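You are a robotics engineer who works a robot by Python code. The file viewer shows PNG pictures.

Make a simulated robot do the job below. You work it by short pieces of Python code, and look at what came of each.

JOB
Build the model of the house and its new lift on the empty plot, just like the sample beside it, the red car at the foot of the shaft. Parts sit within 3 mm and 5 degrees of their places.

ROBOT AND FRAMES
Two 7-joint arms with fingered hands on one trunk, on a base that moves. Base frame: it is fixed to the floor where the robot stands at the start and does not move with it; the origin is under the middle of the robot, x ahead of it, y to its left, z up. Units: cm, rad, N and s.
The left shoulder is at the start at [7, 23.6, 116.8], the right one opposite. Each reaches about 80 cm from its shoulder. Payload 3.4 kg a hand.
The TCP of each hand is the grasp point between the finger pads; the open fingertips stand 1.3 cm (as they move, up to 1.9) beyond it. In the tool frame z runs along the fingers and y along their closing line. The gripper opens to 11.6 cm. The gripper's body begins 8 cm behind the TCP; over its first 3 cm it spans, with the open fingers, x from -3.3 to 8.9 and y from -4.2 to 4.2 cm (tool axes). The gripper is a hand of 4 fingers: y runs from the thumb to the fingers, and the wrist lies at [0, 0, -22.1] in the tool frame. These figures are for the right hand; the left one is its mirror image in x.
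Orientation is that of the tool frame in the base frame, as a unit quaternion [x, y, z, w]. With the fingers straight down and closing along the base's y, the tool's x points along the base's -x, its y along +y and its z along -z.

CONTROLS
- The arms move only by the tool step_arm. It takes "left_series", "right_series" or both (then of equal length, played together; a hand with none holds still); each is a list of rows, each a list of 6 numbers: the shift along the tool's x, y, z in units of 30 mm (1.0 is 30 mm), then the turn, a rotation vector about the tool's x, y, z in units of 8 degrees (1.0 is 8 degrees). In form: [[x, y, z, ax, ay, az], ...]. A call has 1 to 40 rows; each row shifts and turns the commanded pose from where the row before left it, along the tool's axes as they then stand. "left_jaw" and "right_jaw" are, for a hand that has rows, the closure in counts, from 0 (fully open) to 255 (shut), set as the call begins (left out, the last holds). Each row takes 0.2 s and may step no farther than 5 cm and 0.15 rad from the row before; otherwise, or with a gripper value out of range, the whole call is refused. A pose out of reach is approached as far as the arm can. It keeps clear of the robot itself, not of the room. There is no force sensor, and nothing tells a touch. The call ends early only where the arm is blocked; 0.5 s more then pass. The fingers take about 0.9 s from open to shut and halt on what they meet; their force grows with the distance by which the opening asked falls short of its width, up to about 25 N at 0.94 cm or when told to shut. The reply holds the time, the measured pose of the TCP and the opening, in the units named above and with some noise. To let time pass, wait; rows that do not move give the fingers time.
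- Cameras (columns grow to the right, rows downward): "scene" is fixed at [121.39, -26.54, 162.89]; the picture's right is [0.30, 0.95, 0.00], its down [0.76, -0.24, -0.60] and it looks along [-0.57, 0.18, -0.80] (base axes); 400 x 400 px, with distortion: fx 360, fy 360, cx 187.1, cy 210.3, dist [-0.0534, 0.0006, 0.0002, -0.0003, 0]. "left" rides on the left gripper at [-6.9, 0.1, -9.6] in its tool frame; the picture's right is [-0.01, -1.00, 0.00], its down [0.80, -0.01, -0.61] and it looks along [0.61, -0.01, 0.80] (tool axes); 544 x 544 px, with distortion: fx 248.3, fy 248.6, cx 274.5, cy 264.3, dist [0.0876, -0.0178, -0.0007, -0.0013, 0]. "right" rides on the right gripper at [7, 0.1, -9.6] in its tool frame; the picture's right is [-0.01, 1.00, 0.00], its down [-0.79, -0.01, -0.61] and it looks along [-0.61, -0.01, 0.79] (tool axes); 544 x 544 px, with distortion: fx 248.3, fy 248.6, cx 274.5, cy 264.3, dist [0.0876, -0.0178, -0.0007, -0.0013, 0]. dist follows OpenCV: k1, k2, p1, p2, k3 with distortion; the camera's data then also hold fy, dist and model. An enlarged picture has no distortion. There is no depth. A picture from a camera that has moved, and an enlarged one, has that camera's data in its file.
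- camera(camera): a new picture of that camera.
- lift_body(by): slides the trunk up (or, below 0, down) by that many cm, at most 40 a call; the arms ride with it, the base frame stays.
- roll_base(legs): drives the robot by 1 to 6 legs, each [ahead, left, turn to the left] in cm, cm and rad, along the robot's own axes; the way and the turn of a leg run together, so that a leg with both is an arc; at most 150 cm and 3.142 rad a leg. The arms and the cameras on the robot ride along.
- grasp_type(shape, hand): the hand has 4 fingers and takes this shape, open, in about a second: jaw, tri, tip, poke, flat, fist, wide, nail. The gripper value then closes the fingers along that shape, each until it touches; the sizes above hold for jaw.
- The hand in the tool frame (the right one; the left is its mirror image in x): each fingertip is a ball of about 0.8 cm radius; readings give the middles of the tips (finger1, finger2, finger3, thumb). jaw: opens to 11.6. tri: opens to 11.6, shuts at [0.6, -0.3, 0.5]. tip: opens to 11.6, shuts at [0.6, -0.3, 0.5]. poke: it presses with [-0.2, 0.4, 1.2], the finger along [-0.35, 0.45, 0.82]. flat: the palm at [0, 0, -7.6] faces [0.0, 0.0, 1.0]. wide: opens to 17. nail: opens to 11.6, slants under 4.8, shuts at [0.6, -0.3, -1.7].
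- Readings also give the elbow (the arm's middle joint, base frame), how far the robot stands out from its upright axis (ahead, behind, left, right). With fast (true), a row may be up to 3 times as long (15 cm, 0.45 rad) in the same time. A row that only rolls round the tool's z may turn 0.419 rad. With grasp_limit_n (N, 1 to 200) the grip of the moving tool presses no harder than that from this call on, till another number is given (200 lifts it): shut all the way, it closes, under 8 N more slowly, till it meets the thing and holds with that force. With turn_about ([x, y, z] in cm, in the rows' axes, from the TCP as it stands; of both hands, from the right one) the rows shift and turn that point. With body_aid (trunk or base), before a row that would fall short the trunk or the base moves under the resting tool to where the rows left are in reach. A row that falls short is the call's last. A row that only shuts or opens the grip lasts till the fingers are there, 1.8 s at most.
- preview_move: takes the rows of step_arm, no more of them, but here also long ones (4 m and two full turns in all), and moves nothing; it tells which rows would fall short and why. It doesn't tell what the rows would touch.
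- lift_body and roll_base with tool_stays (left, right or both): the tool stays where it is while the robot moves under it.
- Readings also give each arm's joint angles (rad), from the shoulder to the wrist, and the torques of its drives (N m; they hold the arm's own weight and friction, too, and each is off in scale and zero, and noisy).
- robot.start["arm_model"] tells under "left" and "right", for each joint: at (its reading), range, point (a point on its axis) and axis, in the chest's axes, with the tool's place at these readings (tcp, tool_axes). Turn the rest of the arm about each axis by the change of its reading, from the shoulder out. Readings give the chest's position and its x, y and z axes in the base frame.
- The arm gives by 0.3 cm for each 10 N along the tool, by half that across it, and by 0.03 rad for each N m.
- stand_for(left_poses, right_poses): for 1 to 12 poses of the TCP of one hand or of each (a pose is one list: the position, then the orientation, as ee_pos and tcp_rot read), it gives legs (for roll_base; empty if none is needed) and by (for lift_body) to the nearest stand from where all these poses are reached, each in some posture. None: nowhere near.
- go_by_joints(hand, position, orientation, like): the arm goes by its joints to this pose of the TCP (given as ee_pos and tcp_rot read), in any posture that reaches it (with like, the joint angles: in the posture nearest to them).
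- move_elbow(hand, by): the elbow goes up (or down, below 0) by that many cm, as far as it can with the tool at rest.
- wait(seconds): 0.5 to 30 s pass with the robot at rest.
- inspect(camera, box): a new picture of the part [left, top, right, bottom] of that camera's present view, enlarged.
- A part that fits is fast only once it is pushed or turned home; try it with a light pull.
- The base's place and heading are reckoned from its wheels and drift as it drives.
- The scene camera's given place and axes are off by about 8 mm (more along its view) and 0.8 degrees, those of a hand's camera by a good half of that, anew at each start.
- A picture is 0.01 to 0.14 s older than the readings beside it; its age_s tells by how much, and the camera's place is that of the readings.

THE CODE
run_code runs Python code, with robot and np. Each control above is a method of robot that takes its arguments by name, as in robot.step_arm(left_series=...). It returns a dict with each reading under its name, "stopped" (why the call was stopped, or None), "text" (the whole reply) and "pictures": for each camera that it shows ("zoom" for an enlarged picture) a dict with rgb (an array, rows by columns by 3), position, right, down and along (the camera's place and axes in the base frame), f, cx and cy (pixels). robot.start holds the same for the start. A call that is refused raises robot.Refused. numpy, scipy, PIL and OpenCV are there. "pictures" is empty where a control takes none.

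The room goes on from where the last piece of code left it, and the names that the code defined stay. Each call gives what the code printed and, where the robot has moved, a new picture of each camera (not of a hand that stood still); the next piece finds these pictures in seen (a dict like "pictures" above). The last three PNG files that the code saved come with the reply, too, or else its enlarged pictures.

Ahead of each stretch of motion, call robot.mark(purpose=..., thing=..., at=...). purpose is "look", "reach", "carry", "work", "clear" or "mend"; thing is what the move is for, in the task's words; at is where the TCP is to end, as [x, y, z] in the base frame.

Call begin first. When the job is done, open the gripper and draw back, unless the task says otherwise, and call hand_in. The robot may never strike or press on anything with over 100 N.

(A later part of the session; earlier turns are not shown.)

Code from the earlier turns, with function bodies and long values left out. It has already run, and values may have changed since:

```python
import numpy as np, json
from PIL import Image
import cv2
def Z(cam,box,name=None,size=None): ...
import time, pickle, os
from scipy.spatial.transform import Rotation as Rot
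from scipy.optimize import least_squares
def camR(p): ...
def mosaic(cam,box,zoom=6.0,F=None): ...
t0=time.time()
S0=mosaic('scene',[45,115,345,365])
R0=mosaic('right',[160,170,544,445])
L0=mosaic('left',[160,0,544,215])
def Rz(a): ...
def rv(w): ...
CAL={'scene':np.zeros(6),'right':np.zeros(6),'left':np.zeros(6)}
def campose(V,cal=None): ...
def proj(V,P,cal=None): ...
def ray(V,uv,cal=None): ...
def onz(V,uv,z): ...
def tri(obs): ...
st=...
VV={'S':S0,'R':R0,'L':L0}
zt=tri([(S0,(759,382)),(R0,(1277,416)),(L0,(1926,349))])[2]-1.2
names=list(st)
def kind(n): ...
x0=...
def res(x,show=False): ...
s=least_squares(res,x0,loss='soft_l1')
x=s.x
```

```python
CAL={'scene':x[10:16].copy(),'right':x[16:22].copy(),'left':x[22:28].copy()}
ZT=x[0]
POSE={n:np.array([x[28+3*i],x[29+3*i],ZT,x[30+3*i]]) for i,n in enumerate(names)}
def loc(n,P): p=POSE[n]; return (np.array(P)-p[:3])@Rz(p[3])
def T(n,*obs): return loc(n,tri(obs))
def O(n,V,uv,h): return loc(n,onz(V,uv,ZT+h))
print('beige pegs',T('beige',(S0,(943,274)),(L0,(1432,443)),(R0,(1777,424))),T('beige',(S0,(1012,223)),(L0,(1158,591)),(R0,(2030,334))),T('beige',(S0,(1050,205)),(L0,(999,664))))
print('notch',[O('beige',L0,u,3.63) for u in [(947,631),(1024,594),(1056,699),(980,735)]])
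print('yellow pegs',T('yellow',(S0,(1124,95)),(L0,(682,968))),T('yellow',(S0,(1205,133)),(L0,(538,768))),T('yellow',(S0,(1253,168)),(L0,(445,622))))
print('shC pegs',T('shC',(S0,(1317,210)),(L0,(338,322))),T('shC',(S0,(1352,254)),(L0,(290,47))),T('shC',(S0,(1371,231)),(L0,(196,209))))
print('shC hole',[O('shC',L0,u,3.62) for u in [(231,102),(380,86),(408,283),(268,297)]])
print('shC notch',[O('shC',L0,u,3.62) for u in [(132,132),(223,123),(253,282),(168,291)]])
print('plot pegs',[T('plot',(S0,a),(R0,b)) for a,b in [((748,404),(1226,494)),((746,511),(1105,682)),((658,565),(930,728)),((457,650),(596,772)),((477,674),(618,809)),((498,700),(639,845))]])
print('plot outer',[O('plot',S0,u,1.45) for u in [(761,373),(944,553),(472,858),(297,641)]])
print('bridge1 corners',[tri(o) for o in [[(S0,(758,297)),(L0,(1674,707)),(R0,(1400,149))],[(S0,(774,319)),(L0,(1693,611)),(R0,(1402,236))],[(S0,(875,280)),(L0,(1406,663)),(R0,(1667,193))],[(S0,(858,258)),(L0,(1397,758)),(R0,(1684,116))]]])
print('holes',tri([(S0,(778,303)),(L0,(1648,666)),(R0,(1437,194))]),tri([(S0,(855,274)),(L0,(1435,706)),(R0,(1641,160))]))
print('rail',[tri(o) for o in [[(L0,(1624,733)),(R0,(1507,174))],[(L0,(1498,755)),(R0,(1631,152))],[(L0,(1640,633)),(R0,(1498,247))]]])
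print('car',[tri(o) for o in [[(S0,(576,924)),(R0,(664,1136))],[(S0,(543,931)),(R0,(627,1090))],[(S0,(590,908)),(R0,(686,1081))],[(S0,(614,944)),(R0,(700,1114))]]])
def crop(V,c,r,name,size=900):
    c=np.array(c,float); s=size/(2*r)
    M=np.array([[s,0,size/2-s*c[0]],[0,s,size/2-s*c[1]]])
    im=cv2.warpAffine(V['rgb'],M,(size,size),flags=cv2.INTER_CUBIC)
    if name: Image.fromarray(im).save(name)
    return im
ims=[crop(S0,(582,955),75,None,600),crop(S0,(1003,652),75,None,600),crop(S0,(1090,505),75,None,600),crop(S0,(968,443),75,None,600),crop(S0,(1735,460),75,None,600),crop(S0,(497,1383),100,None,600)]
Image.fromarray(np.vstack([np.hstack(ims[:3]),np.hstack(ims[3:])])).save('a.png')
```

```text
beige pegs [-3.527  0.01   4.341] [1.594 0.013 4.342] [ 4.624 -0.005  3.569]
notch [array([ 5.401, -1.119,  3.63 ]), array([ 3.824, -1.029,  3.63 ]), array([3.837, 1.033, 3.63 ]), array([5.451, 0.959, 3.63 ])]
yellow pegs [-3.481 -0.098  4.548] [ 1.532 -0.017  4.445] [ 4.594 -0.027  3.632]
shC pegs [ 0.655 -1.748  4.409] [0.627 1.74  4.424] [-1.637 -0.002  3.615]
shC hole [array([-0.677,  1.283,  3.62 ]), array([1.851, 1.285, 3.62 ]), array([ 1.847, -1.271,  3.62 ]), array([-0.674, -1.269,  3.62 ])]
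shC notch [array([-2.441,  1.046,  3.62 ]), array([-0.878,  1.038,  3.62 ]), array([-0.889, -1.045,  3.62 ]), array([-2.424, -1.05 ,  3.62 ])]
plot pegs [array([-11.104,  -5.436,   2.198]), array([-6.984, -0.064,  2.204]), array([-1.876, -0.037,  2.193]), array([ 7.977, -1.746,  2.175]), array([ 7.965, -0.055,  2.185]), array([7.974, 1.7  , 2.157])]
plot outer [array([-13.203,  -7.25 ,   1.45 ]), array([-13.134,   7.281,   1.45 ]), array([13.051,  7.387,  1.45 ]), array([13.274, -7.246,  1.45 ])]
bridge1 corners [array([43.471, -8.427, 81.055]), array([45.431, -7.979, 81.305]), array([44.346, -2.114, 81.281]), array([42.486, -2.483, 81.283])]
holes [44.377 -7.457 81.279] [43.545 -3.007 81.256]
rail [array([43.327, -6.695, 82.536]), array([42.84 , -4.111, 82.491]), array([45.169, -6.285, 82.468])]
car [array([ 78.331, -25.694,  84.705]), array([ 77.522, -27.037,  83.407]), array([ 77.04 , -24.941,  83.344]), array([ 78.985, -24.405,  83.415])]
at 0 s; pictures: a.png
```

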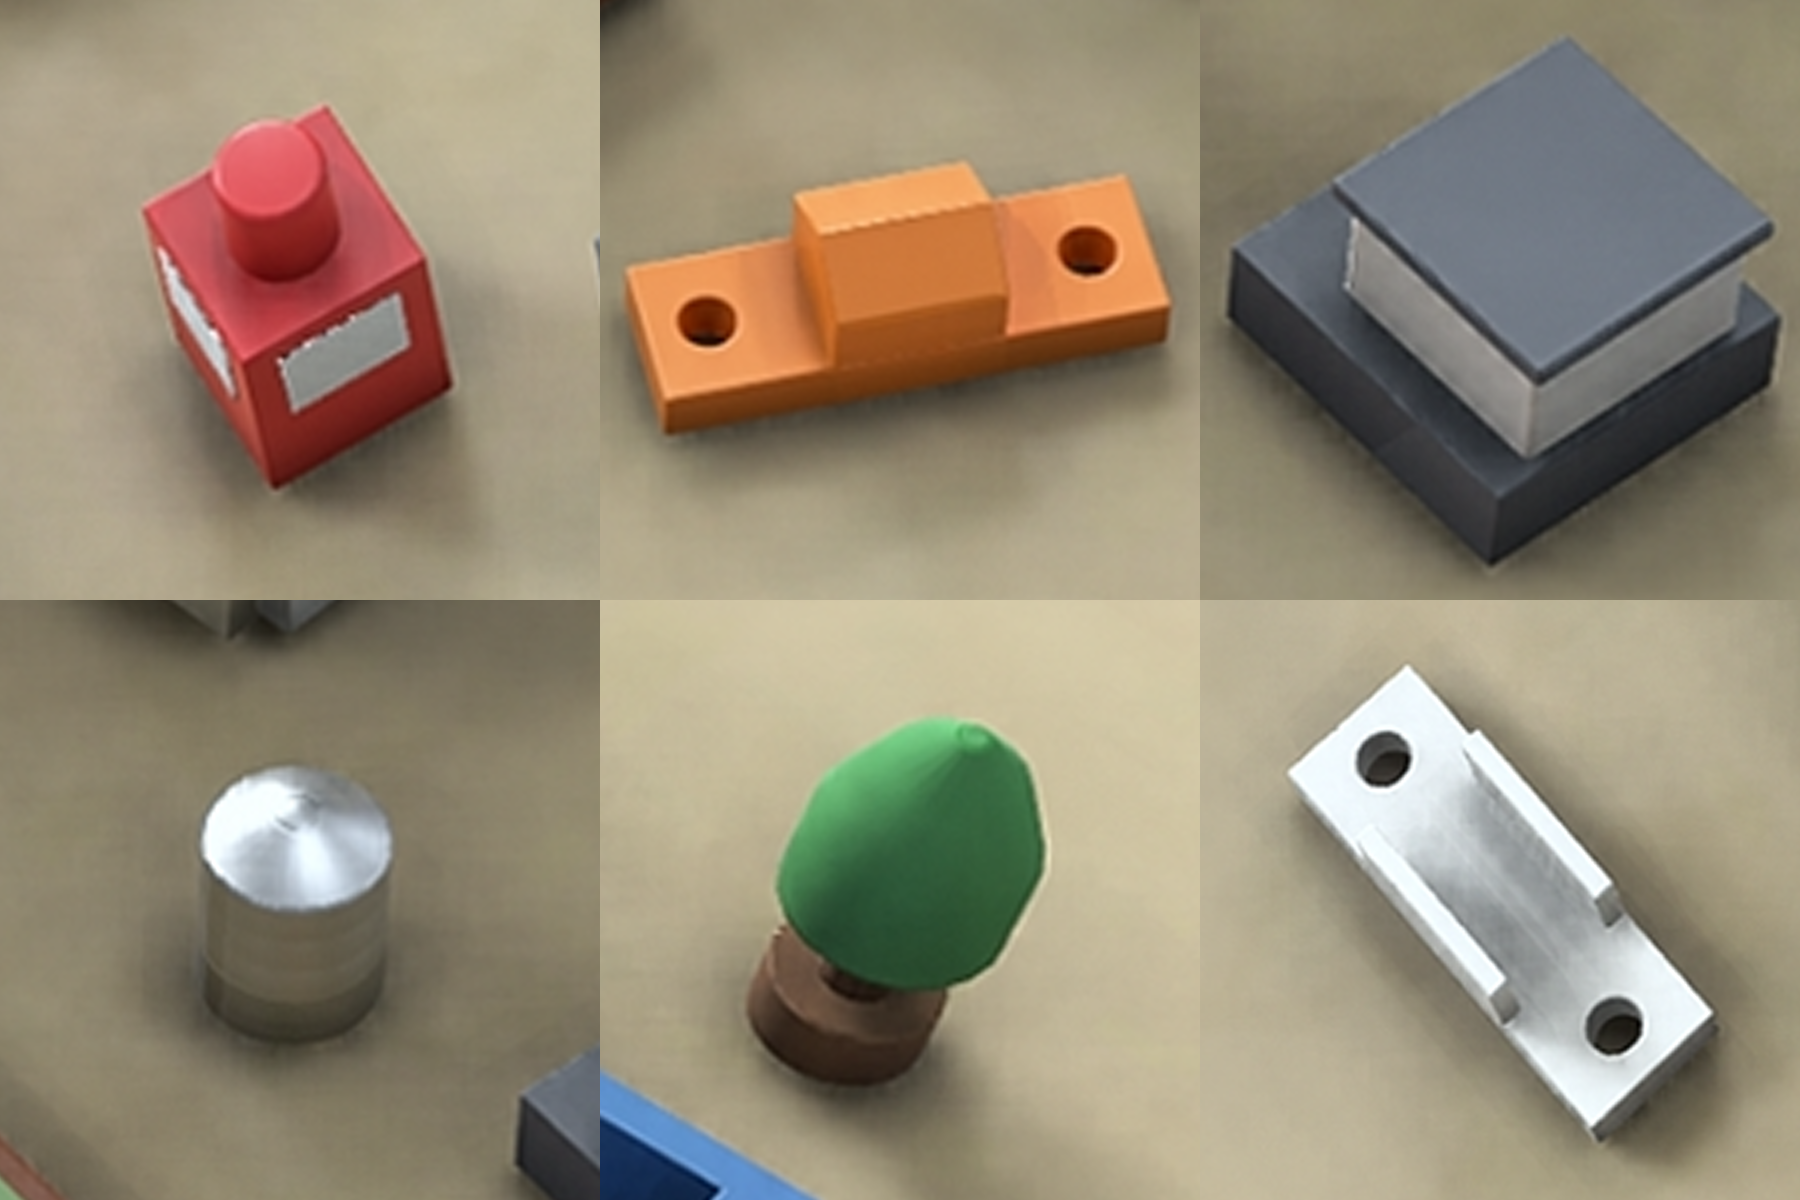

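```python
src = r'''
import numpy as np, cv2
from scipy.spatial.transform import Rotation as Rot
from scipy.optimize import least_squares
from scipy.ndimage import map_coordinates, gaussian_filter
G=dict(L=10.8,W=4.8,H=3.6,nx=3.84,nw=1.04,nd=.7,p1=-3.52,p2=1.6,p3=4.62,pr=.3,ph=.72,
 SL=4.88,SW=4.46,hc=.6,hw=1.27,snx=-.88,sp=1.74,spr=.24,sp3=-1.64,sph=.76,wx=1.0,wz0=.9,wz1=2.7,
 PL=25.56,PW=13.74,PH=1.45,hx=-3.47,sx=7.37,tx=-11.1,ty=-5.4,ry0=-5.0,ry1=-3.2,
 BL=6.05,BW=1.95,BT=.66,bh=2.28,bhr=.35,RL=2.7,RH=1.88,RT=.24,
 OL=2.2,OH1=1.4,OH2=2.1,CW=2.2,CH=2.8,CKr=.6,CKH=4.1,
 FL=11.3,FW=5.3,FH=1.6,Fr=.35,Fz=1.1,Fp=-2.4,
 MH=1.3,Mc=.5,Mw=1.55,Mr=1.75,MH2=3.0,MH3=3.25,
 TR=1.2,TH=2.9,TH2=3.3,
 ER=1.1,EH=1.1,E1=2.2,E2=3.2,E3=4.6,E4=6.3,Er1=.7,Er2=1.45,Er3=1.2,
 wf0=1.15,wf1=2.95,wfw=1.02,w1=-3.84,w2=-.72,w3=3.0,bx0=-5.0,bx1=.6,by=.55,bz0=.1,bz1=1.1)
class Mo:
    def __init__(s): s.S=[]; s.N=[]; s.B=[]
    def seg(s,a,b): s.S.append((a,b)); s.N.append((0,0,0,0,0,0))
    def poly(s,P,closed=True):
        for i in range(len(P)-(0 if closed else 1)): s.seg(P[i],P[(i+1)%len(P)])
    def rect(s,x0,x1,y0,y1,z): s.poly([(x0,y0,z),(x1,y0,z),(x1,y1,z),(x0,y1,z)])
    def recty(s,x0,x1,z0,z1,y): s.poly([(x0,y,z0),(x1,y,z0),(x1,y,z1),(x0,y,z1)])
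    def rectx(s,y0,y1,z0,z1,x): s.poly([(x,y0,z0),(x,y1,z0),(x,y1,z1),(x,y0,z1)])
    def occ(s,x0,x1,y0,y1,z0,z1): s.B.append((min(x0,x1),min(y0,y1),z0,max(x0,x1),max(y0,y1),z1))
    def vert(s,x0,x1,y0,y1,z0,z1):
        for x in (x0,x1):
            for y in (y0,y1): s.seg((x,y,z0),(x,y,z1))
    def box(s,x0,x1,y0,y1,z0,z1,bot=True):
        s.rect(x0,x1,y0,y1,z1); s.vert(x0,x1,y0,y1,z0,z1); s.occ(x0,x1,y0,y1,z0,z1)
        if bot: s.rect(x0,x1,y0,y1,z0)
    def circ(s,x,y,z,r,n=16):
        k=r*(2/(1+np.cos(np.pi/n)))
        s.poly([(x+k*np.cos(a),y+k*np.sin(a),z) for a in np.arange(n)*2*np.pi/n])
    def cone(s,x,y,z0,r0,z1,r1,n=36,occ=True):
        d=np.pi/n; h=z1-z0
        for a in np.arange(n)*2*d:
            c,sn=np.cos(a),np.sin(a)
            s.S.append(((x+r0*c,y+r0*sn,z0),(x+r1*c,y+r1*sn,z1)))
            s.N.append((h*np.cos(a-d),h*np.sin(a-d),r0-r1,h*np.cos(a+d),h*np.sin(a+d),r0-r1))
        if occ:
            r=min(r0,r1)
            for a in (.3,.785,1.27): s.occ(x-r*np.cos(a),x+r*np.cos(a),y-r*np.sin(a),y+r*np.sin(a),z0,z1)
    def peg(s,x,y,z,r,h):
        s.cone(x,y,z,r,z+h-.17,r,n=24); s.occ(x-.6*r,x+.6*r,y-.6*r,y+.6*r,z,z+h)
    def done(s):
        s.S=np.array(s.S,float); s.N=np.array(s.N,float); s.B=np.array(s.B,float).reshape(-1,6); return s
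def model(k,g):
    m=Mo()
    if k in('storey','ground'):
        a,b,H=g['L']/2,g['W']/2,g['H']; nx,nw,zn=g['nx'],g['nw'],g['H']-g['nd']
        m.poly([(-a,-b,H),(a,-b,H),(a,-nw,H),(nx,-nw,H),(nx,nw,H),(a,nw,H),(a,b,H),(-a,b,H)])
        m.rect(-a,a,-b,b,0); m.vert(-a,a,-b,b,0,H); m.poly([(a,-nw,H),(a,-nw,zn),(a,nw,zn),(a,nw,H)],False)
        m.occ(-a,nx,-b,b,0,H); m.occ(-a,a,-b,-nw,0,H); m.occ(-a,a,nw,b,0,H); m.occ(-a,a,-b,b,0,zn)
        for x,z in((g['p1'],H),(g['p2'],H),(g['p3'],zn)): m.peg(x,0,z,g['pr'],g['ph'])
        if k=='storey': m.occ(g['bx0'],g['bx1'],-b-g['by'],-b+.1,g['bz0'],g['bz1'])
    elif k=='shaft':
        a,b,H=g['SL']/2,g['SW']/2,g['H']; nx,nw,zn=g['snx'],g['nw'],g['H']-g['nd']; c,w=g['hc'],g['hw']
        m.poly([(a,-b,H),(-a,-b,H),(-a,-nw,H),(nx,-nw,H),(nx,nw,H),(-a,nw,H),(-a,b,H),(a,b,H)])
        m.rect(-a,a,-b,b,0); m.vert(-a,a,-b,b,0,H); m.poly([(-a,-nw,H),(-a,-nw,zn),(-a,nw,zn),(-a,nw,H)],False)
        m.rect(c-w,c+w,-w,w,H)
        for s_ in(-1,1):
            m.recty(c-g['wx'],c+g['wx'],g['wz0'],g['wz1'],s_*b); m.occ(-a,a,s_*w,s_*b,0,H); m.occ(-a,c-w,s_*nw,s_*b,0,H)
            m.peg(c,s_*g['sp'],H,g['spr'],g['sph'])
        m.occ(c+w,a,-b,b,0,H); m.occ(nx,c-w,-b,b,0,H); m.occ(-a,c-w,-b,b,0,zn); m.occ(-a,a,-b,b,0,2.0)
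        m.peg(g['sp3'],0,zn,g['pr'],g['ph'])
    elif k in('plot','splot'):
        a,b,H=g['PL']/2,g['PW']/2,g['PH']
        m.rect(-a,a,-b,b,H); m.occ(-a-.4,a+.4,-b-.4,b+.4,0,H-.02)
        for y in(g['ry0'],g['ry1']): m.seg((-a,y,H),(a,y,H))
        if k=='plot':
            for x,y in((g['hx']+g['p1'],0),(g['hx']+g['p2'],0),(g['sx']+g['hc'],0),(g['tx'],g['ty'])): m.peg(x,y,H,g['pr'],g['ph'])
            for s_ in(-1,1): m.peg(g['sx']+g['hc'],s_*g['sp'],H,g['spr'],g['sph'])
        else: m.occ(-7,7,-7.4,-3.6,H,H+.6)
    elif k in('bridge','obridge'):
        a,b,T=g['BL']/2,g['BW']/2,g['BT']; r=(g['RL'] if k=='bridge' else g['OL'])/2
        for s_ in(-1,1):
            m.poly([(s_*r,-b,T),(s_*a,-b,T),(s_*a,b,T),(s_*r,b,T)],False); m.circ(s_*g['bh'],0,T,g['bhr'])
        m.rect(-a,a,-b,b,0); m.vert(-a,a,-b,b,0,T); m.occ(-a,a,-b,b,0,T)
        if k=='bridge':
            for s_ in(-1,1): m.box(-r,r,s_*b,s_*(b-g['RT']),T,g['RH'],bot=False)
        else:
            h1,h2=g['OH1'],g['OH2']
            for s_ in(-1,1):
                m.poly([(s_*r,-b,T),(s_*r,-b,h1),(s_*r,0,h2),(s_*r,b,h1),(s_*r,b,T)],False); m.seg((-r,s_*b,h1),(r,s_*b,h1))
            m.seg((-r,0,h2),(r,0,h2))
            for t in(0,.25,.5,.75): m.occ(-r,r,-b*(1-t),b*(1-t),0,h1+(h2-h1)*t)
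    elif k=='car':
        a=g['CW']/2; m.box(-a,a,-a,a,0,g['CH']); m.cone(0,0,g['CH'],g['CKr'],g['CKH'],g['CKr']); m.circ(0,0,g['CKH']-.02,g['CKr']-.02)
    elif k=='roof':
        a,b,H,r=g['FL']/2,g['FW']/2,g['FH'],g['Fr']
        m.rect(-a,a,-b,b,0); m.rect(-a,a,-b,b,H); m.vert(-a,a,-b,b,0,H); m.rect(-a+r,a-r,-b+r,b-r,H)
        m.occ(-a,a,-b,b,0,g['Fz'])
        for s_ in(-1,1): m.occ(-a,a,s_*b,s_*(b-r),0,H); m.occ(s_*a,s_*(a-r),-b,b,0,H)
        m.peg(g['Fp'],0,g['Fz'],g['pr'],g['ph'])
    elif k=='cap':
        a,b=g['SL']/2,g['SW']/2; c=g['Mc']; m.box(-a,a,-b,b,0,g['MH'])
        m.box(c-g['Mw'],c+g['Mw'],-g['Mw'],g['Mw'],g['MH'],g['MH2']); m.box(c-g['Mr'],c+g['Mr'],-g['Mr'],g['Mr'],g['MH2'],g['MH3'])
    elif k=='tank':
        m.cone(0,0,0,g['TR'],g['TH'],g['TR']); m.circ(0,0,0,g['TR'],24); m.circ(0,0,g['TH'],g['TR'],24); m.cone(0,0,g['TH'],g['TR'],g['TH2'],.25,occ=False)
        m.occ(-.4,.4,-.4,.4,0,g['TH2']-.1)
    elif k=='tree':
        m.cone(0,0,0,g['ER'],g['EH'],g['ER']); m.circ(0,0,0,g['ER'],24); m.circ(0,0,g['EH'],g['ER'],24)
        pr=[(g['E1'],g['Er1']),(g['E2'],g['Er2']),(g['E3'],g['Er3']),(g['E4'],.2)]
        for (z0,r0),(z1,r1) in zip(pr,pr[1:]):
            m.cone(0,0,z0,r0,z1,r1,occ=False)
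            for t in np.arange(4)/4:
                r=min(r0+(r1-r0)*t,r0+(r1-r0)*(t+.25))*.97
                for a in (.3,.785,1.27): m.occ(-r*np.cos(a),r*np.cos(a),-r*np.sin(a),r*np.sin(a),z0+(z1-z0)*t-.03,z0+(z1-z0)*(t+.25)+.03)
        m.circ(0,0,g['E2'],g['Er2'],24)
    return m.done()
_mc={}
def M_(k,g=None):
    g=g or G; key=(k,tuple(g.values()))
    if key not in _mc:
        if len(_mc)>3000: _mc.clear()
        _mc[key]=model(k,g)
    return _mc[key]
def H4(R,p): T=np.eye(4); T[:3,:3]=R; T[:3,3]=p; return T
def Tz(x,y,z,a=0): c,s=np.cos(a),np.sin(a); return H4([[c,-s,0],[s,c,0],[0,0,1]],[x,y,z])
def D6(v): return H4(Rot.from_rotvec(v[3:6]).as_matrix(),v[:3])
def L6(T): return np.r_[T[:3,3],Rot.from_matrix(T[:3,:3]).as_rotvec()]
def ap(T,P): return np.asarray(P,float)@T[:3,:3].T+T[:3,3]
inv=np.linalg.inv
def pj(V,Tc,P):
    q=(P-Tc[:3,3])@Tc[:3,:3]
    return np.stack([V['f']*q[...,0]/q[...,2]+V['cx'],V['f']*q[...,1]/q[...,2]+V['cy']],-1)
def hidden(P,c,objs,eps=.015):
    h=np.zeros(len(P),bool)
    for k,T in objs:
        B=M_(k).B if isinstance(k,str) else k; Ti=inv(T); p=ap(Ti,P); d=ap(Ti,c)-p
        d=np.where(np.abs(d)<1e-9,1e-9,d)
        lo=(B[None,:,:3]+eps-p[:,None])/d[:,None]; hi=(B[None,:,3:]-eps-p[:,None])/d[:,None]
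        t0=np.minimum(lo,hi).max(2); t1=np.maximum(lo,hi).min(2)
        h|=((t1>np.maximum(t0,0))&(t0<1)).any(1)
    return h
def samples(V,Tc,k,T,objs,step=7):
    m=M_(k); c=Tc[:3,3]; cl=ap(inv(T),c); v=cl-m.S.mean(1)
    ok=(np.abs(m.N).sum(1)==0)|((m.N[:,:3]*v).sum(1)*(m.N[:,3:]*v).sum(1)<0)
    W=ap(T,m.S); ok&=(((W-c)@Tc[:3,2])>2).all(1)
    uv=pj(V,Tc,W); ln=np.linalg.norm(uv[:,1]-uv[:,0],axis=1)
    I=[];Tt=[]
    for i in np.where(ok&(ln>2.5))[0]:
        n=int(min(max(1,ln[i]//step),60)); e=min(.5,3/ln[i]); I+=[i]*n; Tt+=list(e+(1-2*e)*(np.arange(n)+.5)/n)
    I=np.array(I,int); Tt=np.array(Tt)
    if len(I)==0: return I,Tt,np.zeros((0,2)),np.zeros((0,2))
    P=W[I,0]+(W[I,1]-W[I,0])*Tt[:,None]; u=pj(V,Tc,P); d=(uv[I,1]-uv[I,0])/ln[I,None]
    Hh,Ww=V['rgb'].shape[:2]
    ok=(u[:,0]>8)&(u[:,1]>8)&(u[:,0]<Ww-8)&(u[:,1]<Hh-8)
    ok[ok]&=~hidden(P[ok],c,objs)
    if V.get('mask') is not None:
        ok[ok]&=~V['mask'][u[ok,1].astype(int),u[ok,0].astype(int)]
    return I[ok],Tt[ok],u[ok],np.stack([-d[ok,1],d[ok,0]],1)
def prep(V):
    if 'sm' not in V: V['sm']=cv2.GaussianBlur(np.sqrt(V['rgb'].astype(np.float32)+8)*22,(0,0),.9)
    return V['sm']
def search(V,u,n,rad,thr=2.0):
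    im=prep(V); s=np.arange(-rad-1,rad+1.01,.5); t=np.stack([n[:,1],-n[:,0]],1)
    acc=0
    for o in(-3,-1.5,0,1.5,3):
        q=(u[:,None]+s[None,:,None]*n[:,None]+o*t[:,None]).astype(np.float32)
        acc=acc+cv2.remap(im,q[...,0],q[...,1],cv2.INTER_LINEAR,borderMode=cv2.BORDER_REPLICATE)/5
    g=np.linalg.norm(acc[:,2:]-acc[:,:-2],axis=2); s=s[1:-1]
    pk=(g[:,1:-1]>=g[:,2:])&(g[:,1:-1]>g[:,:-2])
    sc=np.where(pk,np.sqrt(g[:,1:-1])*np.exp(-.5*(s[1:-1]/(rad*.9))**2),0)
    j=sc.argmax(1)+1; r=np.arange(len(u)); a,b,c=g[r,j-1],g[r,j],g[r,j+1]
    off=s[j]+.5*np.clip(.5*(a-c)/np.minimum(a-2*b+c,-1e-6),-1,1)
    return u+off[:,None]*n,(sc.max(1)>0)&(b>thr),np.clip(b/10,.25,1)
def corr(V,Tc,k,T,objs,rad,step=7):
    I,t,u,n=samples(V,Tc,k,T,objs,step)
    if len(I)<3: return None
    q,ok,w=search(V,u,n,rad)
    if ok.sum()<3: return None
    return dict(I=I[ok],t=t[ok],q=q[ok],n=n[ok],w=np.sqrt(w[ok]),tot=len(I))
def cpts(k,c,g=None):
    S=M_(k,g).S[c['I']]; return S[:,0]+(S[:,1]-S[:,0])*c['t'][:,None]
def cres(V,Tc,T,c,P): return ((pj(V,Tc,ap(T,P))-c['q'])*c['n']).sum(1)
def draw(V,Tc,items,objs,box=None,size=900,cols=None):
    im=V['rgb']
    if box is None:
        u=np.vstack([pj(V,Tc,ap(T,M_(k).S.reshape(-1,3))) for k,T in items]); lo=np.maximum(u.min(0)-25,0); hi=np.minimum(u.max(0)+25,im.shape[1::-1]); box=[*lo,*hi]
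    s=size/max(box[2]-box[0],box[3]-box[1]); A=np.array([[s,0,-s*box[0]],[0,s,-s*box[1]]])
    out=cv2.warpAffine(im,A,(int(s*(box[2]-box[0])),int(s*(box[3]-box[1]))),flags=cv2.INTER_CUBIC if s>.8 else cv2.INTER_AREA)
    for i,(k,T) in enumerate(items):
        I,t,u,n=samples(V,Tc,k,T,objs,step=max(2,7/s))
        for p in (u-box[:2])*s: cv2.circle(out,(int(p[0]*16),int(p[1]*16)),18,(cols[i] if cols else (255,0,255)),-1,cv2.LINE_AA,4)
    return out
def tile(ims,cols):
    h=max(i.shape[0] for i in ims); w=max(i.shape[1] for i in ims); rows=-(-len(ims)//cols)
    o=np.zeros((h*rows,w*cols,3),np.uint8)
    for j,i in enumerate(ims): o[j//cols*h:j//cols*h+i.shape[0],j%cols*w:j%cols*w+i.shape[1]]=i
    return o
'''
open('vis.py','w').write(src); exec(src)
def TC(V): p,R=campose(V); return H4(R,p)
KIND={'yellow':'storey','beige':'storey','teal':'storey','pink':'storey','grey':'ground','plot':'plot','splot':'splot',
      **{n:'shaft' for n in ['shA','shB','shC','shD','shE']},**{n:'bridge' for n in ['b1','b2','b3','b4']},'ob':'obridge','car':'car','roof':'roof','cap':'cap','tank':'tank','tree':'tree'}
def two(n,a,b,h):
    A,B=onz(S0,a,ZT+h),onz(S0,b,ZT+h); POSE[n]=np.r_[(A+B)[:2]/2,ZT,np.arctan2(*(B-A)[1::-1])]; print(n,POSE[n],np.linalg.norm(B-A))
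two('b1',(778,303),(855,274),.66); two('b2',(1244,90),(1310,125),.66); two('b3',(1141,317),(1149,382),.66); two('b4',(458,1336),(535,1425),.66); two('ob',(955,658),(1050,640),.66)
for nm,pts,h in [('roof',[(1222,657),(1448,779),(1391,866)],1.6),('roofb',[(1385,885)],0),('capbase',[(1023,492),(1089,554),(1160,509)],1.3),('capb',[(1022,509),(1088,571),(1158,526)],0),('captop',[(1048,476),(1107,440),(1159,487),(1100,523)],3.25),('car',[(543,932),(589,907),(612,944),(568,970)],2.8),('tank',[(968,428)],2.9),('tree',[(1722,490)],0),('rpeg',[(1343,776)],1.8)]:
    print(nm,[onz(S0,p,ZT+h)[:2] for p in pts])
```

```text
b1 [43.903 -5.254 80.593  1.746] 4.524726922028933
b2 [38.252 23.504 80.593  0.546] 4.489556164843178
b3 [53.166  9.513 80.593 -0.293] 4.51707989345082
b4 [ 93.932 -32.704  80.593   0.472] 4.5254220515171095
ob [68.591 -3.75  80.593  1.487] 4.523173762060924
roof [array([72.644,  5.316]), array([81.609, 12.136]), array([84.772,  7.877])]
roofb [array([84.815,  7.908])]
capbase [array([60.604,  0.122]), array([65.095,  1.797]), array([63.591,  6.016])]
capb [array([60.619,  0.14 ]), array([65.134,  1.84 ]), array([63.615,  6.049])]
captop [array([61.506,  0.94 ]), array([60.27 ,  4.416]), array([63.73 ,  5.689]), array([64.902,  2.255])]
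car [array([ 77.559, -27.051]), array([ 77.01 , -24.993]), array([ 78.949, -24.485]), array([ 79.546, -26.457])]
tank [array([57.24 , -1.573])]
tree [array([69.941, 33.201])]
rpeg [array([80.181,  7.76 ])]
at 0 s; pictures: none, as the robot has not moved
```

```python
POSE['cap']=np.array([62.10,3.07,ZT,np.radians(20.5)]); POSE['roof']=np.array([78.71,6.6,ZT,np.radians(-142.7)]); POSE['car']=np.array([78.27,-25.75,ZT,np.radians(15)])
POSE['tank']=np.array([57.24,-1.573,ZT,0]); POSE['tree']=np.array([69.94,33.2,ZT,0])
G.update(Fp=-1.87,FL=11.27,CW=2.08,Mr=1.83,Mw=1.6,Mc=.58,SL=4.85,bh=2.26,PH=1.48)
def goals(g=None):
    g=g or G; P,H=g['PH'],g['H']; o=[]
    for i in range(5):
        o+=[('ground' if i==0 else 'storey',Tz(g['hx'],0,P+i*H)),('shaft',Tz(g['sx'],0,P+i*H)),('bridge' if i<4 else 'obridge',Tz((g['hx']+g['p3']+g['sx']+g['sp3'])/2,0,P+(i+1)*H-g['nd']))]
    o+=[('roof',Tz(g['hx'],0,P+5*H)),('cap',Tz(g['sx'],0,P+5*H)),('tank',Tz(g['hx']+g['Fp'],0,P+5*H+g['Fz'])),('tree',Tz(g['tx'],g['ty'],P)),('car',Tz(g['sx']+g['hc'],0,P))]
    return o
def world0(PO=None,g=None):
    PO=PO or POSE
    Ts=Tz(*PO['splot'])
    return [(KIND[n],Tz(*PO[n])) for n in PO]+[(k,Ts@T) for k,T in goals(g)]
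# finger mask for the right start view
mk=np.zeros(R0['rgb'].shape[:2],np.uint8)
cv2.fillPoly(mk,[np.array([(1425,380),(1440,290),(1500,245),(1600,240),(1690,290),(1730,390),(1830,500),(1870,580),(1990,690),(2035,750),(1990,860),(1985,1618),(1140,1618),(1230,1350),(1335,1130),(1315,900),(1305,690),(1360,612),(1460,612)]),np.array([(0,600),(95,650),(85,1100),(160,1300),(260,1545),(1200,1535),(1200,1618),(0,1618)])],1)
R0['mask']=mk>0
def joint0(rad,free):
    W=world0(); C=[]; pn=list(POSE)
    for V in (S0,R0,L0):
        for j,(k,T_) in enumerate(W):
            c=corr(V,TC(V),k,T_,W,rad)
            if c: C.append((V,j,c))
    cams=['scene','right','left']; nf=len(free)
    x0=np.r_[[G[f] for f in free],POSE['plot'][2],np.concatenate([CAL[c] for c in cams]),np.concatenate([POSE[n][[0,1,3]] for n in pn])]
    def un(x):
        g=dict(G); g.update(zip(free,x[:nf])); cal=dict(zip(cams,x[nf+1:nf+19].reshape(3,6)))
        return g,cal,{n:np.array([a,b,x[nf],c]) for n,(a,b,c) in zip(pn,x[nf+19:].reshape(-1,3))}
    cache={}
    def f(x):
        g,cal,PO=un(x); W=world0(PO,g); r=[]; Tc={V['cam']:H4(V['R'],V['pos'])@D6(cal[V['cam']]) for V in (S0,R0,L0)}
        key=tuple(x[:nf])
        if key not in cache: cache[key]=[cpts(W[j][0],c,g) for V,j,c in C]
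        for (V,j,c),P in zip(C,cache[key]): r.append(cres(V,Tc[V['cam']],W[j][1],c,P)*c['w'])
        r+=[cal['scene']/[.5,.5,1,.008,.008,.008]*.5,cal['right']/[.25,.25,.4,.005,.005,.005]*.5,cal['left']/[.25,.25,.4,.005,.005,.005]*.5,(x[:nf]-x0[:nf])*3,[PO['tank'][3]*100,PO['tree'][3]*100]]
        return np.concatenate(r)
    s=least_squares(f,x0,loss='cauchy',f_scale=max(.7,rad/4),max_nfev=8,x_scale='jac')
    g,cal,PO=un(s.x); G.update(g); CAL.update(cal); POSE.update(PO); print(rad,len(s.fun),np.median(np.abs(s.fun)))
fixed=['wf0','wf1','wfw','w1','w2','w3','bx0','bx1','by','bz0','bz1']
free=[k for k in G if k not in fixed]
t0=time.time()
joint0(6,free); print(time.time()-t0)
joint0(4,free); print(time.time()-t0)
print({k:round(float(v),3) for k,v in G.items()}); print(CAL)
W=world0()
Image.fromarray(draw(S0,TC(S0),W,W,box=[650,50,1800,1200],size=1700)).save('a.png')
```

```text
6 9669 0.37939745080652115
20.020169734954834
4 9564 0.23431719390370967
38.85141634941101
{'L': 10.775, 'W': 4.88, 'H': 3.702, 'nx': 3.819, 'nw': 1.041, 'nd': 0.777, 'p1': -3.536, 'p2': 1.564, 'p3': 4.612, 'pr': 0.29, 'ph': 0.683, 'SL': 4.888, 'SW': 4.497, 'hc': 0.592, 'hw': 1.263, 'snx': -0.868, 'sp': 1.719, 'spr': 0.211, 'sp3': -1.658, 'sph': 0.741, 'wx': 1.034, 'wz0': 1.086, 'wz1': 2.86, 'PL': 25.515, 'PW': 13.736, 'PH': 1.585, 'hx': -3.432, 'sx': 7.363, 'tx': -11.077, 'ty': -5.389, 'ry0': -4.901, 'ry1': -2.884, 'BL': 5.967, 'BW': 1.899, 'BT': 0.711, 'bh': 2.257, 'bhr': 0.336, 'RL': 2.624, 'RH': 1.929, 'RT': 0.273, 'OL': 2.072, 'OH1': 1.578, 'OH2': 2.087, 'CW': 2.136, 'CH': 2.903, 'CKr': 0.569, 'CKH': 4.257, 'FL': 11.328, 'FW': 5.407, 'FH': 1.336, 'Fr': 0.391, 'Fz': 0.957, 'Fp': -1.945, 'MH': 1.169, 'Mc': 0.498, 'Mw': 1.637, 'Mr': 1.923, 'MH2': 3.1, 'MH3': 3.112, 'TR': 1.143, 'TH': 2.869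, 'TH2': 3.3, 'ER': 1.076, 'EH': 0.887, 'E1': 2.24, 'E2': 3.169, 'E3': 5.89, 'E4': 7.146, 'Er1': 1.02, 'Er2': 1.417, 'Er3': 0.67, 'wf0': 1.15, 'wf1': 2.95, 'wfw': 1.02, 'w1': -3.84, 'w2': -0.72, 'w3': 3.0, 'bx0': -5.0, 'bx1': 0.6, 'by': 0.55, 'bz0': 0.1, 'bz1': 1.1}
{'scene': array([-0.134, -0.314,  0.278, -0.006, -0.   ,  0.004]), 'right': array([ 0.062, -0.16 , -0.361, -0.002,  0.   , -0.012]), 'left': array([ 0.054, -0.321, -0.431, -0.003,  0.005,  0.001])}
at 0 s; pictures: a.png
```

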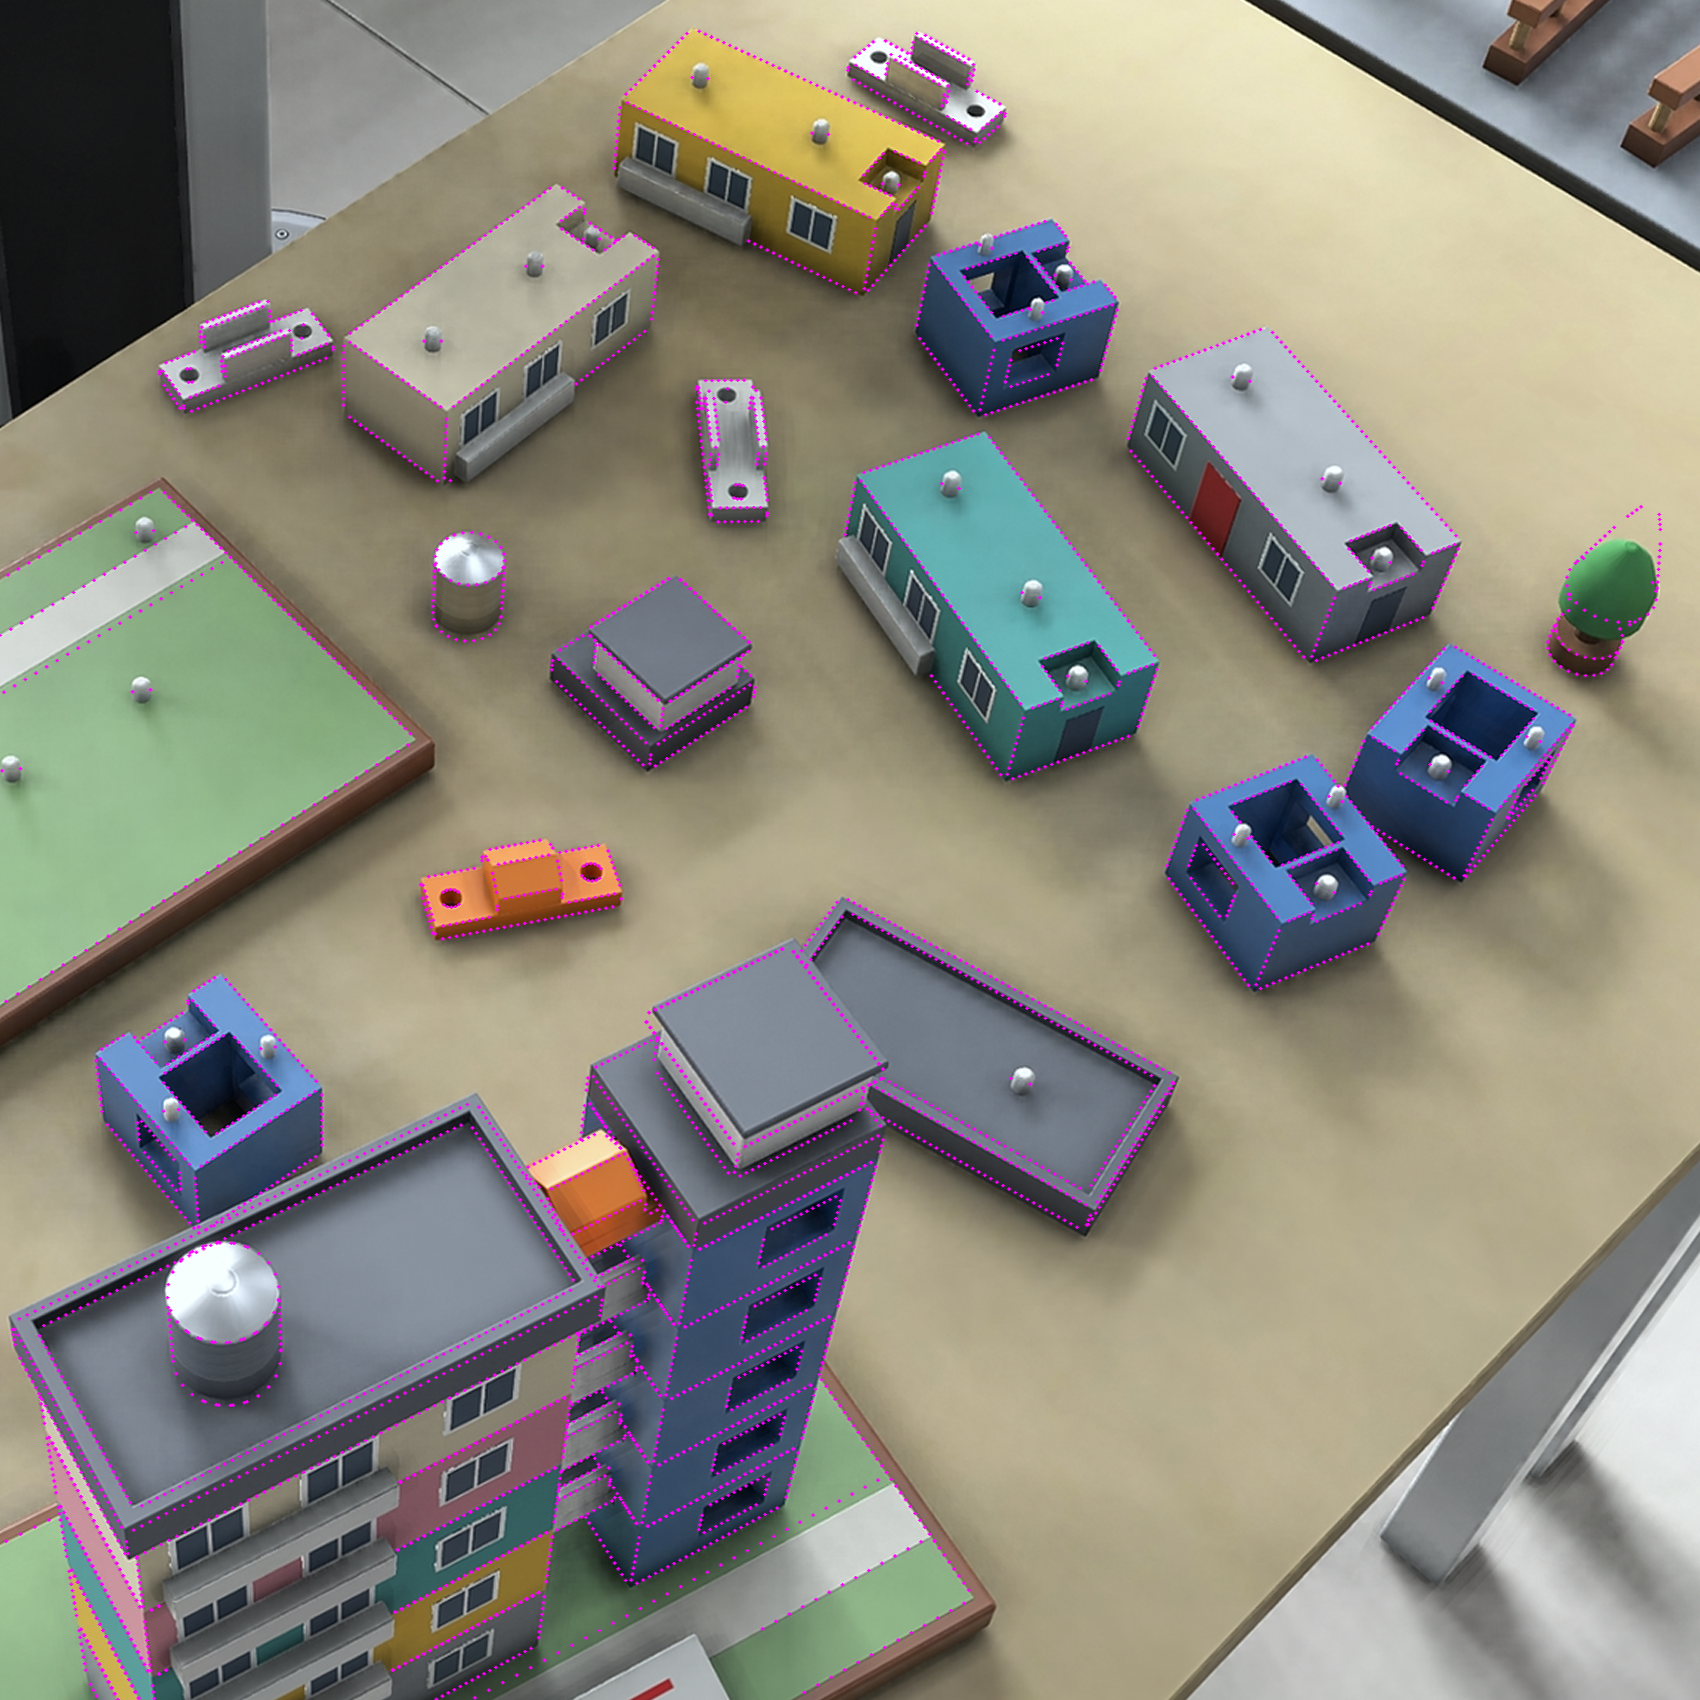

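```python
am=robot.start['arm_model']
print(json.dumps(am,default=lambda o:np.round(o,3).tolist()))
print([m for m in dir(robot) if not m.startswith('_')])
for n in POSE: print(n,POSE[n][:3],np.degrees(POSE[n][3]).round(1))
print('table edge',[onz(S0,u,ZT)[:2] for u in [(8,752),(600,374),(1170,8),(1425,5),(1830,248),(1830,800),(1140,1525),(380,1525),(8,1020)]])
a=Z('right',[0,0,544,300]); b=Z('scene',[0,0,400,400]); 
ims=[crop(R0,(703,1385),90,None,700),crop(S0,(743,1378),70,None,700),crop(S0,(1150,790),130,None,700)]
Image.fromarray(np.hstack(ims)).save('a.png')
```

```text
{"left": {"at": [1.54933, 0.68783, -1.09886, 1.88094, -1.44025, 2.01062, -0.35273], "range": [[-1.15192, 2.96706], [-0.40143, 2.56563], [-2.56563, 2.56563], [0.03491, 2.51327], [-2.86234, 2.86234], [-2.00713, 2.00713], [-3.00197, 3.00197]], "point": [[6.7, 16.97, 0.02], [6.7, 23.66, 0.02], [13.04, 28.87, -0.11], [29.47, 39.05, 0.88], [35.1, 31.94, 5.38], [41.52, 14.42, 14.21], [41.54, 14.41, 8.71]], "axis": [[0.0, -1.0, 0.0004], [0.0188, 0.0004, 0.9998], [-0.7725, -0.6348, 0.0148], [0.2717, -0.3517, -0.8958], [-0.3107, 0.8489, -0.4275], [0.9384, 0.3454, 0.0038], [-0.0042, 0.0004, 1.0]], "slides": [false, false, false, false, false, false, false], "tcp": [41.61, 14.41, -7.94], "tool_axes": [[-1.0, 0.0001, -0.0042], [0.0001, 1.0, -0.0004], [0.0042, -0.0004, -1.0]]}, "right": {"at": [1.20358, 1.10985, -0.8135, 2.18201, -1.4584, 2.0094, 2.60613], "range": [[-1.15192, 2.96706], [-0.40143, 2.56563], [-2.56563, 2.56563], [0.03491, 2.51327], [-2.86234, 2.86234], [-2.00713, 2.00713], [-3.00197, 3.00197]], "point": [[6.7, -16.87, 0.03], [6.7, -23.56, 0.04], [10.11, -30.91, -1.26], [20.51, -47.13, -3.12], [27.36, -41.13, 1.32], [36.86, -25.06, 10.12], [36.88, -25.06, 4.62]], "axis": [[0.0, -1.0, 0.0004], [-0.3567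, -0.0004, -0.9342], [0.4156, -0.8957, -0.1583], [-0.3155, -0.3052, 0.8985], [0.4601, 0.7789, 0.4261], [-0.8601, 0.5102, -0.0038], [0.0041, -0.0006, -1.0]], "slides": [false, false, false, false, false, false, false], "tcp": [36.95, -25.07, -12.03], "tool_axes": [[-1.0, -0.0002, -0.0041], [-0.0001, 1.0, -0.0006], [0.0041, -0.0006, -1.0]]}}
['Refused', 'start']
yellow [41.603 15.871 80.574] 36.2
beige [46.812  3.295 80.574] 117.5
teal [63.419 14.579 80.574] 5.8
grey [61.963 26.022 80.574] 7.5
pink [ 76.022 -36.038  80.574] 0.2
shA [ 64.579 -41.458  80.574] 75.1
shB [ 73.852 -15.305  80.574] 19.7
shC [51.672 20.778 80.574] -84.7
shD [75.979 18.46  80.574] -173.2
shE [73.813 25.627 80.574] 119.9
plot [ 60.885 -19.572  80.574] -69.3
splot [ 90.12  -14.115  80.574] 101.0
b1 [43.993 -5.214 80.574] 100.8
b2 [38.325 23.548 80.574] 29.9
b3 [53.243  9.559 80.574] -16.8
b4 [ 93.88  -32.62   80.574] 27.0
ob [68.574 -3.689 80.574] 85.0
cap [62.048  3.224 80.574] 19.9
roof [78.504  6.671 80.574] -142.7
car [ 78.261 -25.668  80.574] 15.3
tank [57.179 -1.502 80.574] 0.0
tree [69.868 33.129 80.574] 0.0
table edge [array([ 59.874, -47.923]), array([ 45.754, -17.319]), array([27.695, 21.52 ]), array([32.049, 35.982]), array([57.006, 47.528]), array([86.898, 28.507]), array([105.657, -11.722]), array([ 97.397, -37.679]), array([ 73.234, -48.911])]
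at 0 s; pictures: none, as the robot has not moved
```

```python
def wrap(p,cam): return dict(cam=cam,rgb=p['rgb'],f=p['f'],cx=p['cx'],cy=p['cy'],pos=np.array(p['position'],float),R=camR(p))
A=wrap(Z('right',[0,0,544,544]),'right'); B=wrap(Z('scene',[0,0,400,400]),'scene'); Cc=wrap(Z('left',[0,0,544,544]),'left')
def gridon(V,z,xs,ys,scale=2):
    im=cv2.resize(V['rgb'],None,fx=scale,fy=scale,interpolation=cv2.INTER_CUBIC)
    for x_ in xs:
        for y_ in ys:
            p,R=campose(V)
            if (np.array([x_,y_,z])-p)@R[:,2]<5: continue
            u=proj(V,[x_,y_,z])[0]*scale
            if 0<u[0]<im.shape[1] and 0<u[1]<im.shape[0]:
                cv2.circle(im,tuple(int(v) for v in u),2,(255,255,0),-1); cv2.putText(im,f'{x_},{y_}',(int(u[0])+3,int(u[1])),0,.36,(255,255,0),1)
    return im
Image.fromarray(gridon(A,0,range(-20,121,20),range(-120,81,20))[:800]).save('a.png')
Image.fromarray(gridon(B,0,range(-40,121,20),range(-80,101,20),2.5)).save('b.png')
Image.fromarray(gridon(Cc,0,range(-40,61,20),range(-100,121,20))[:900]).save('c.png')
```

```text
at 0 s; pictures: a.png, b.png, c.png
```

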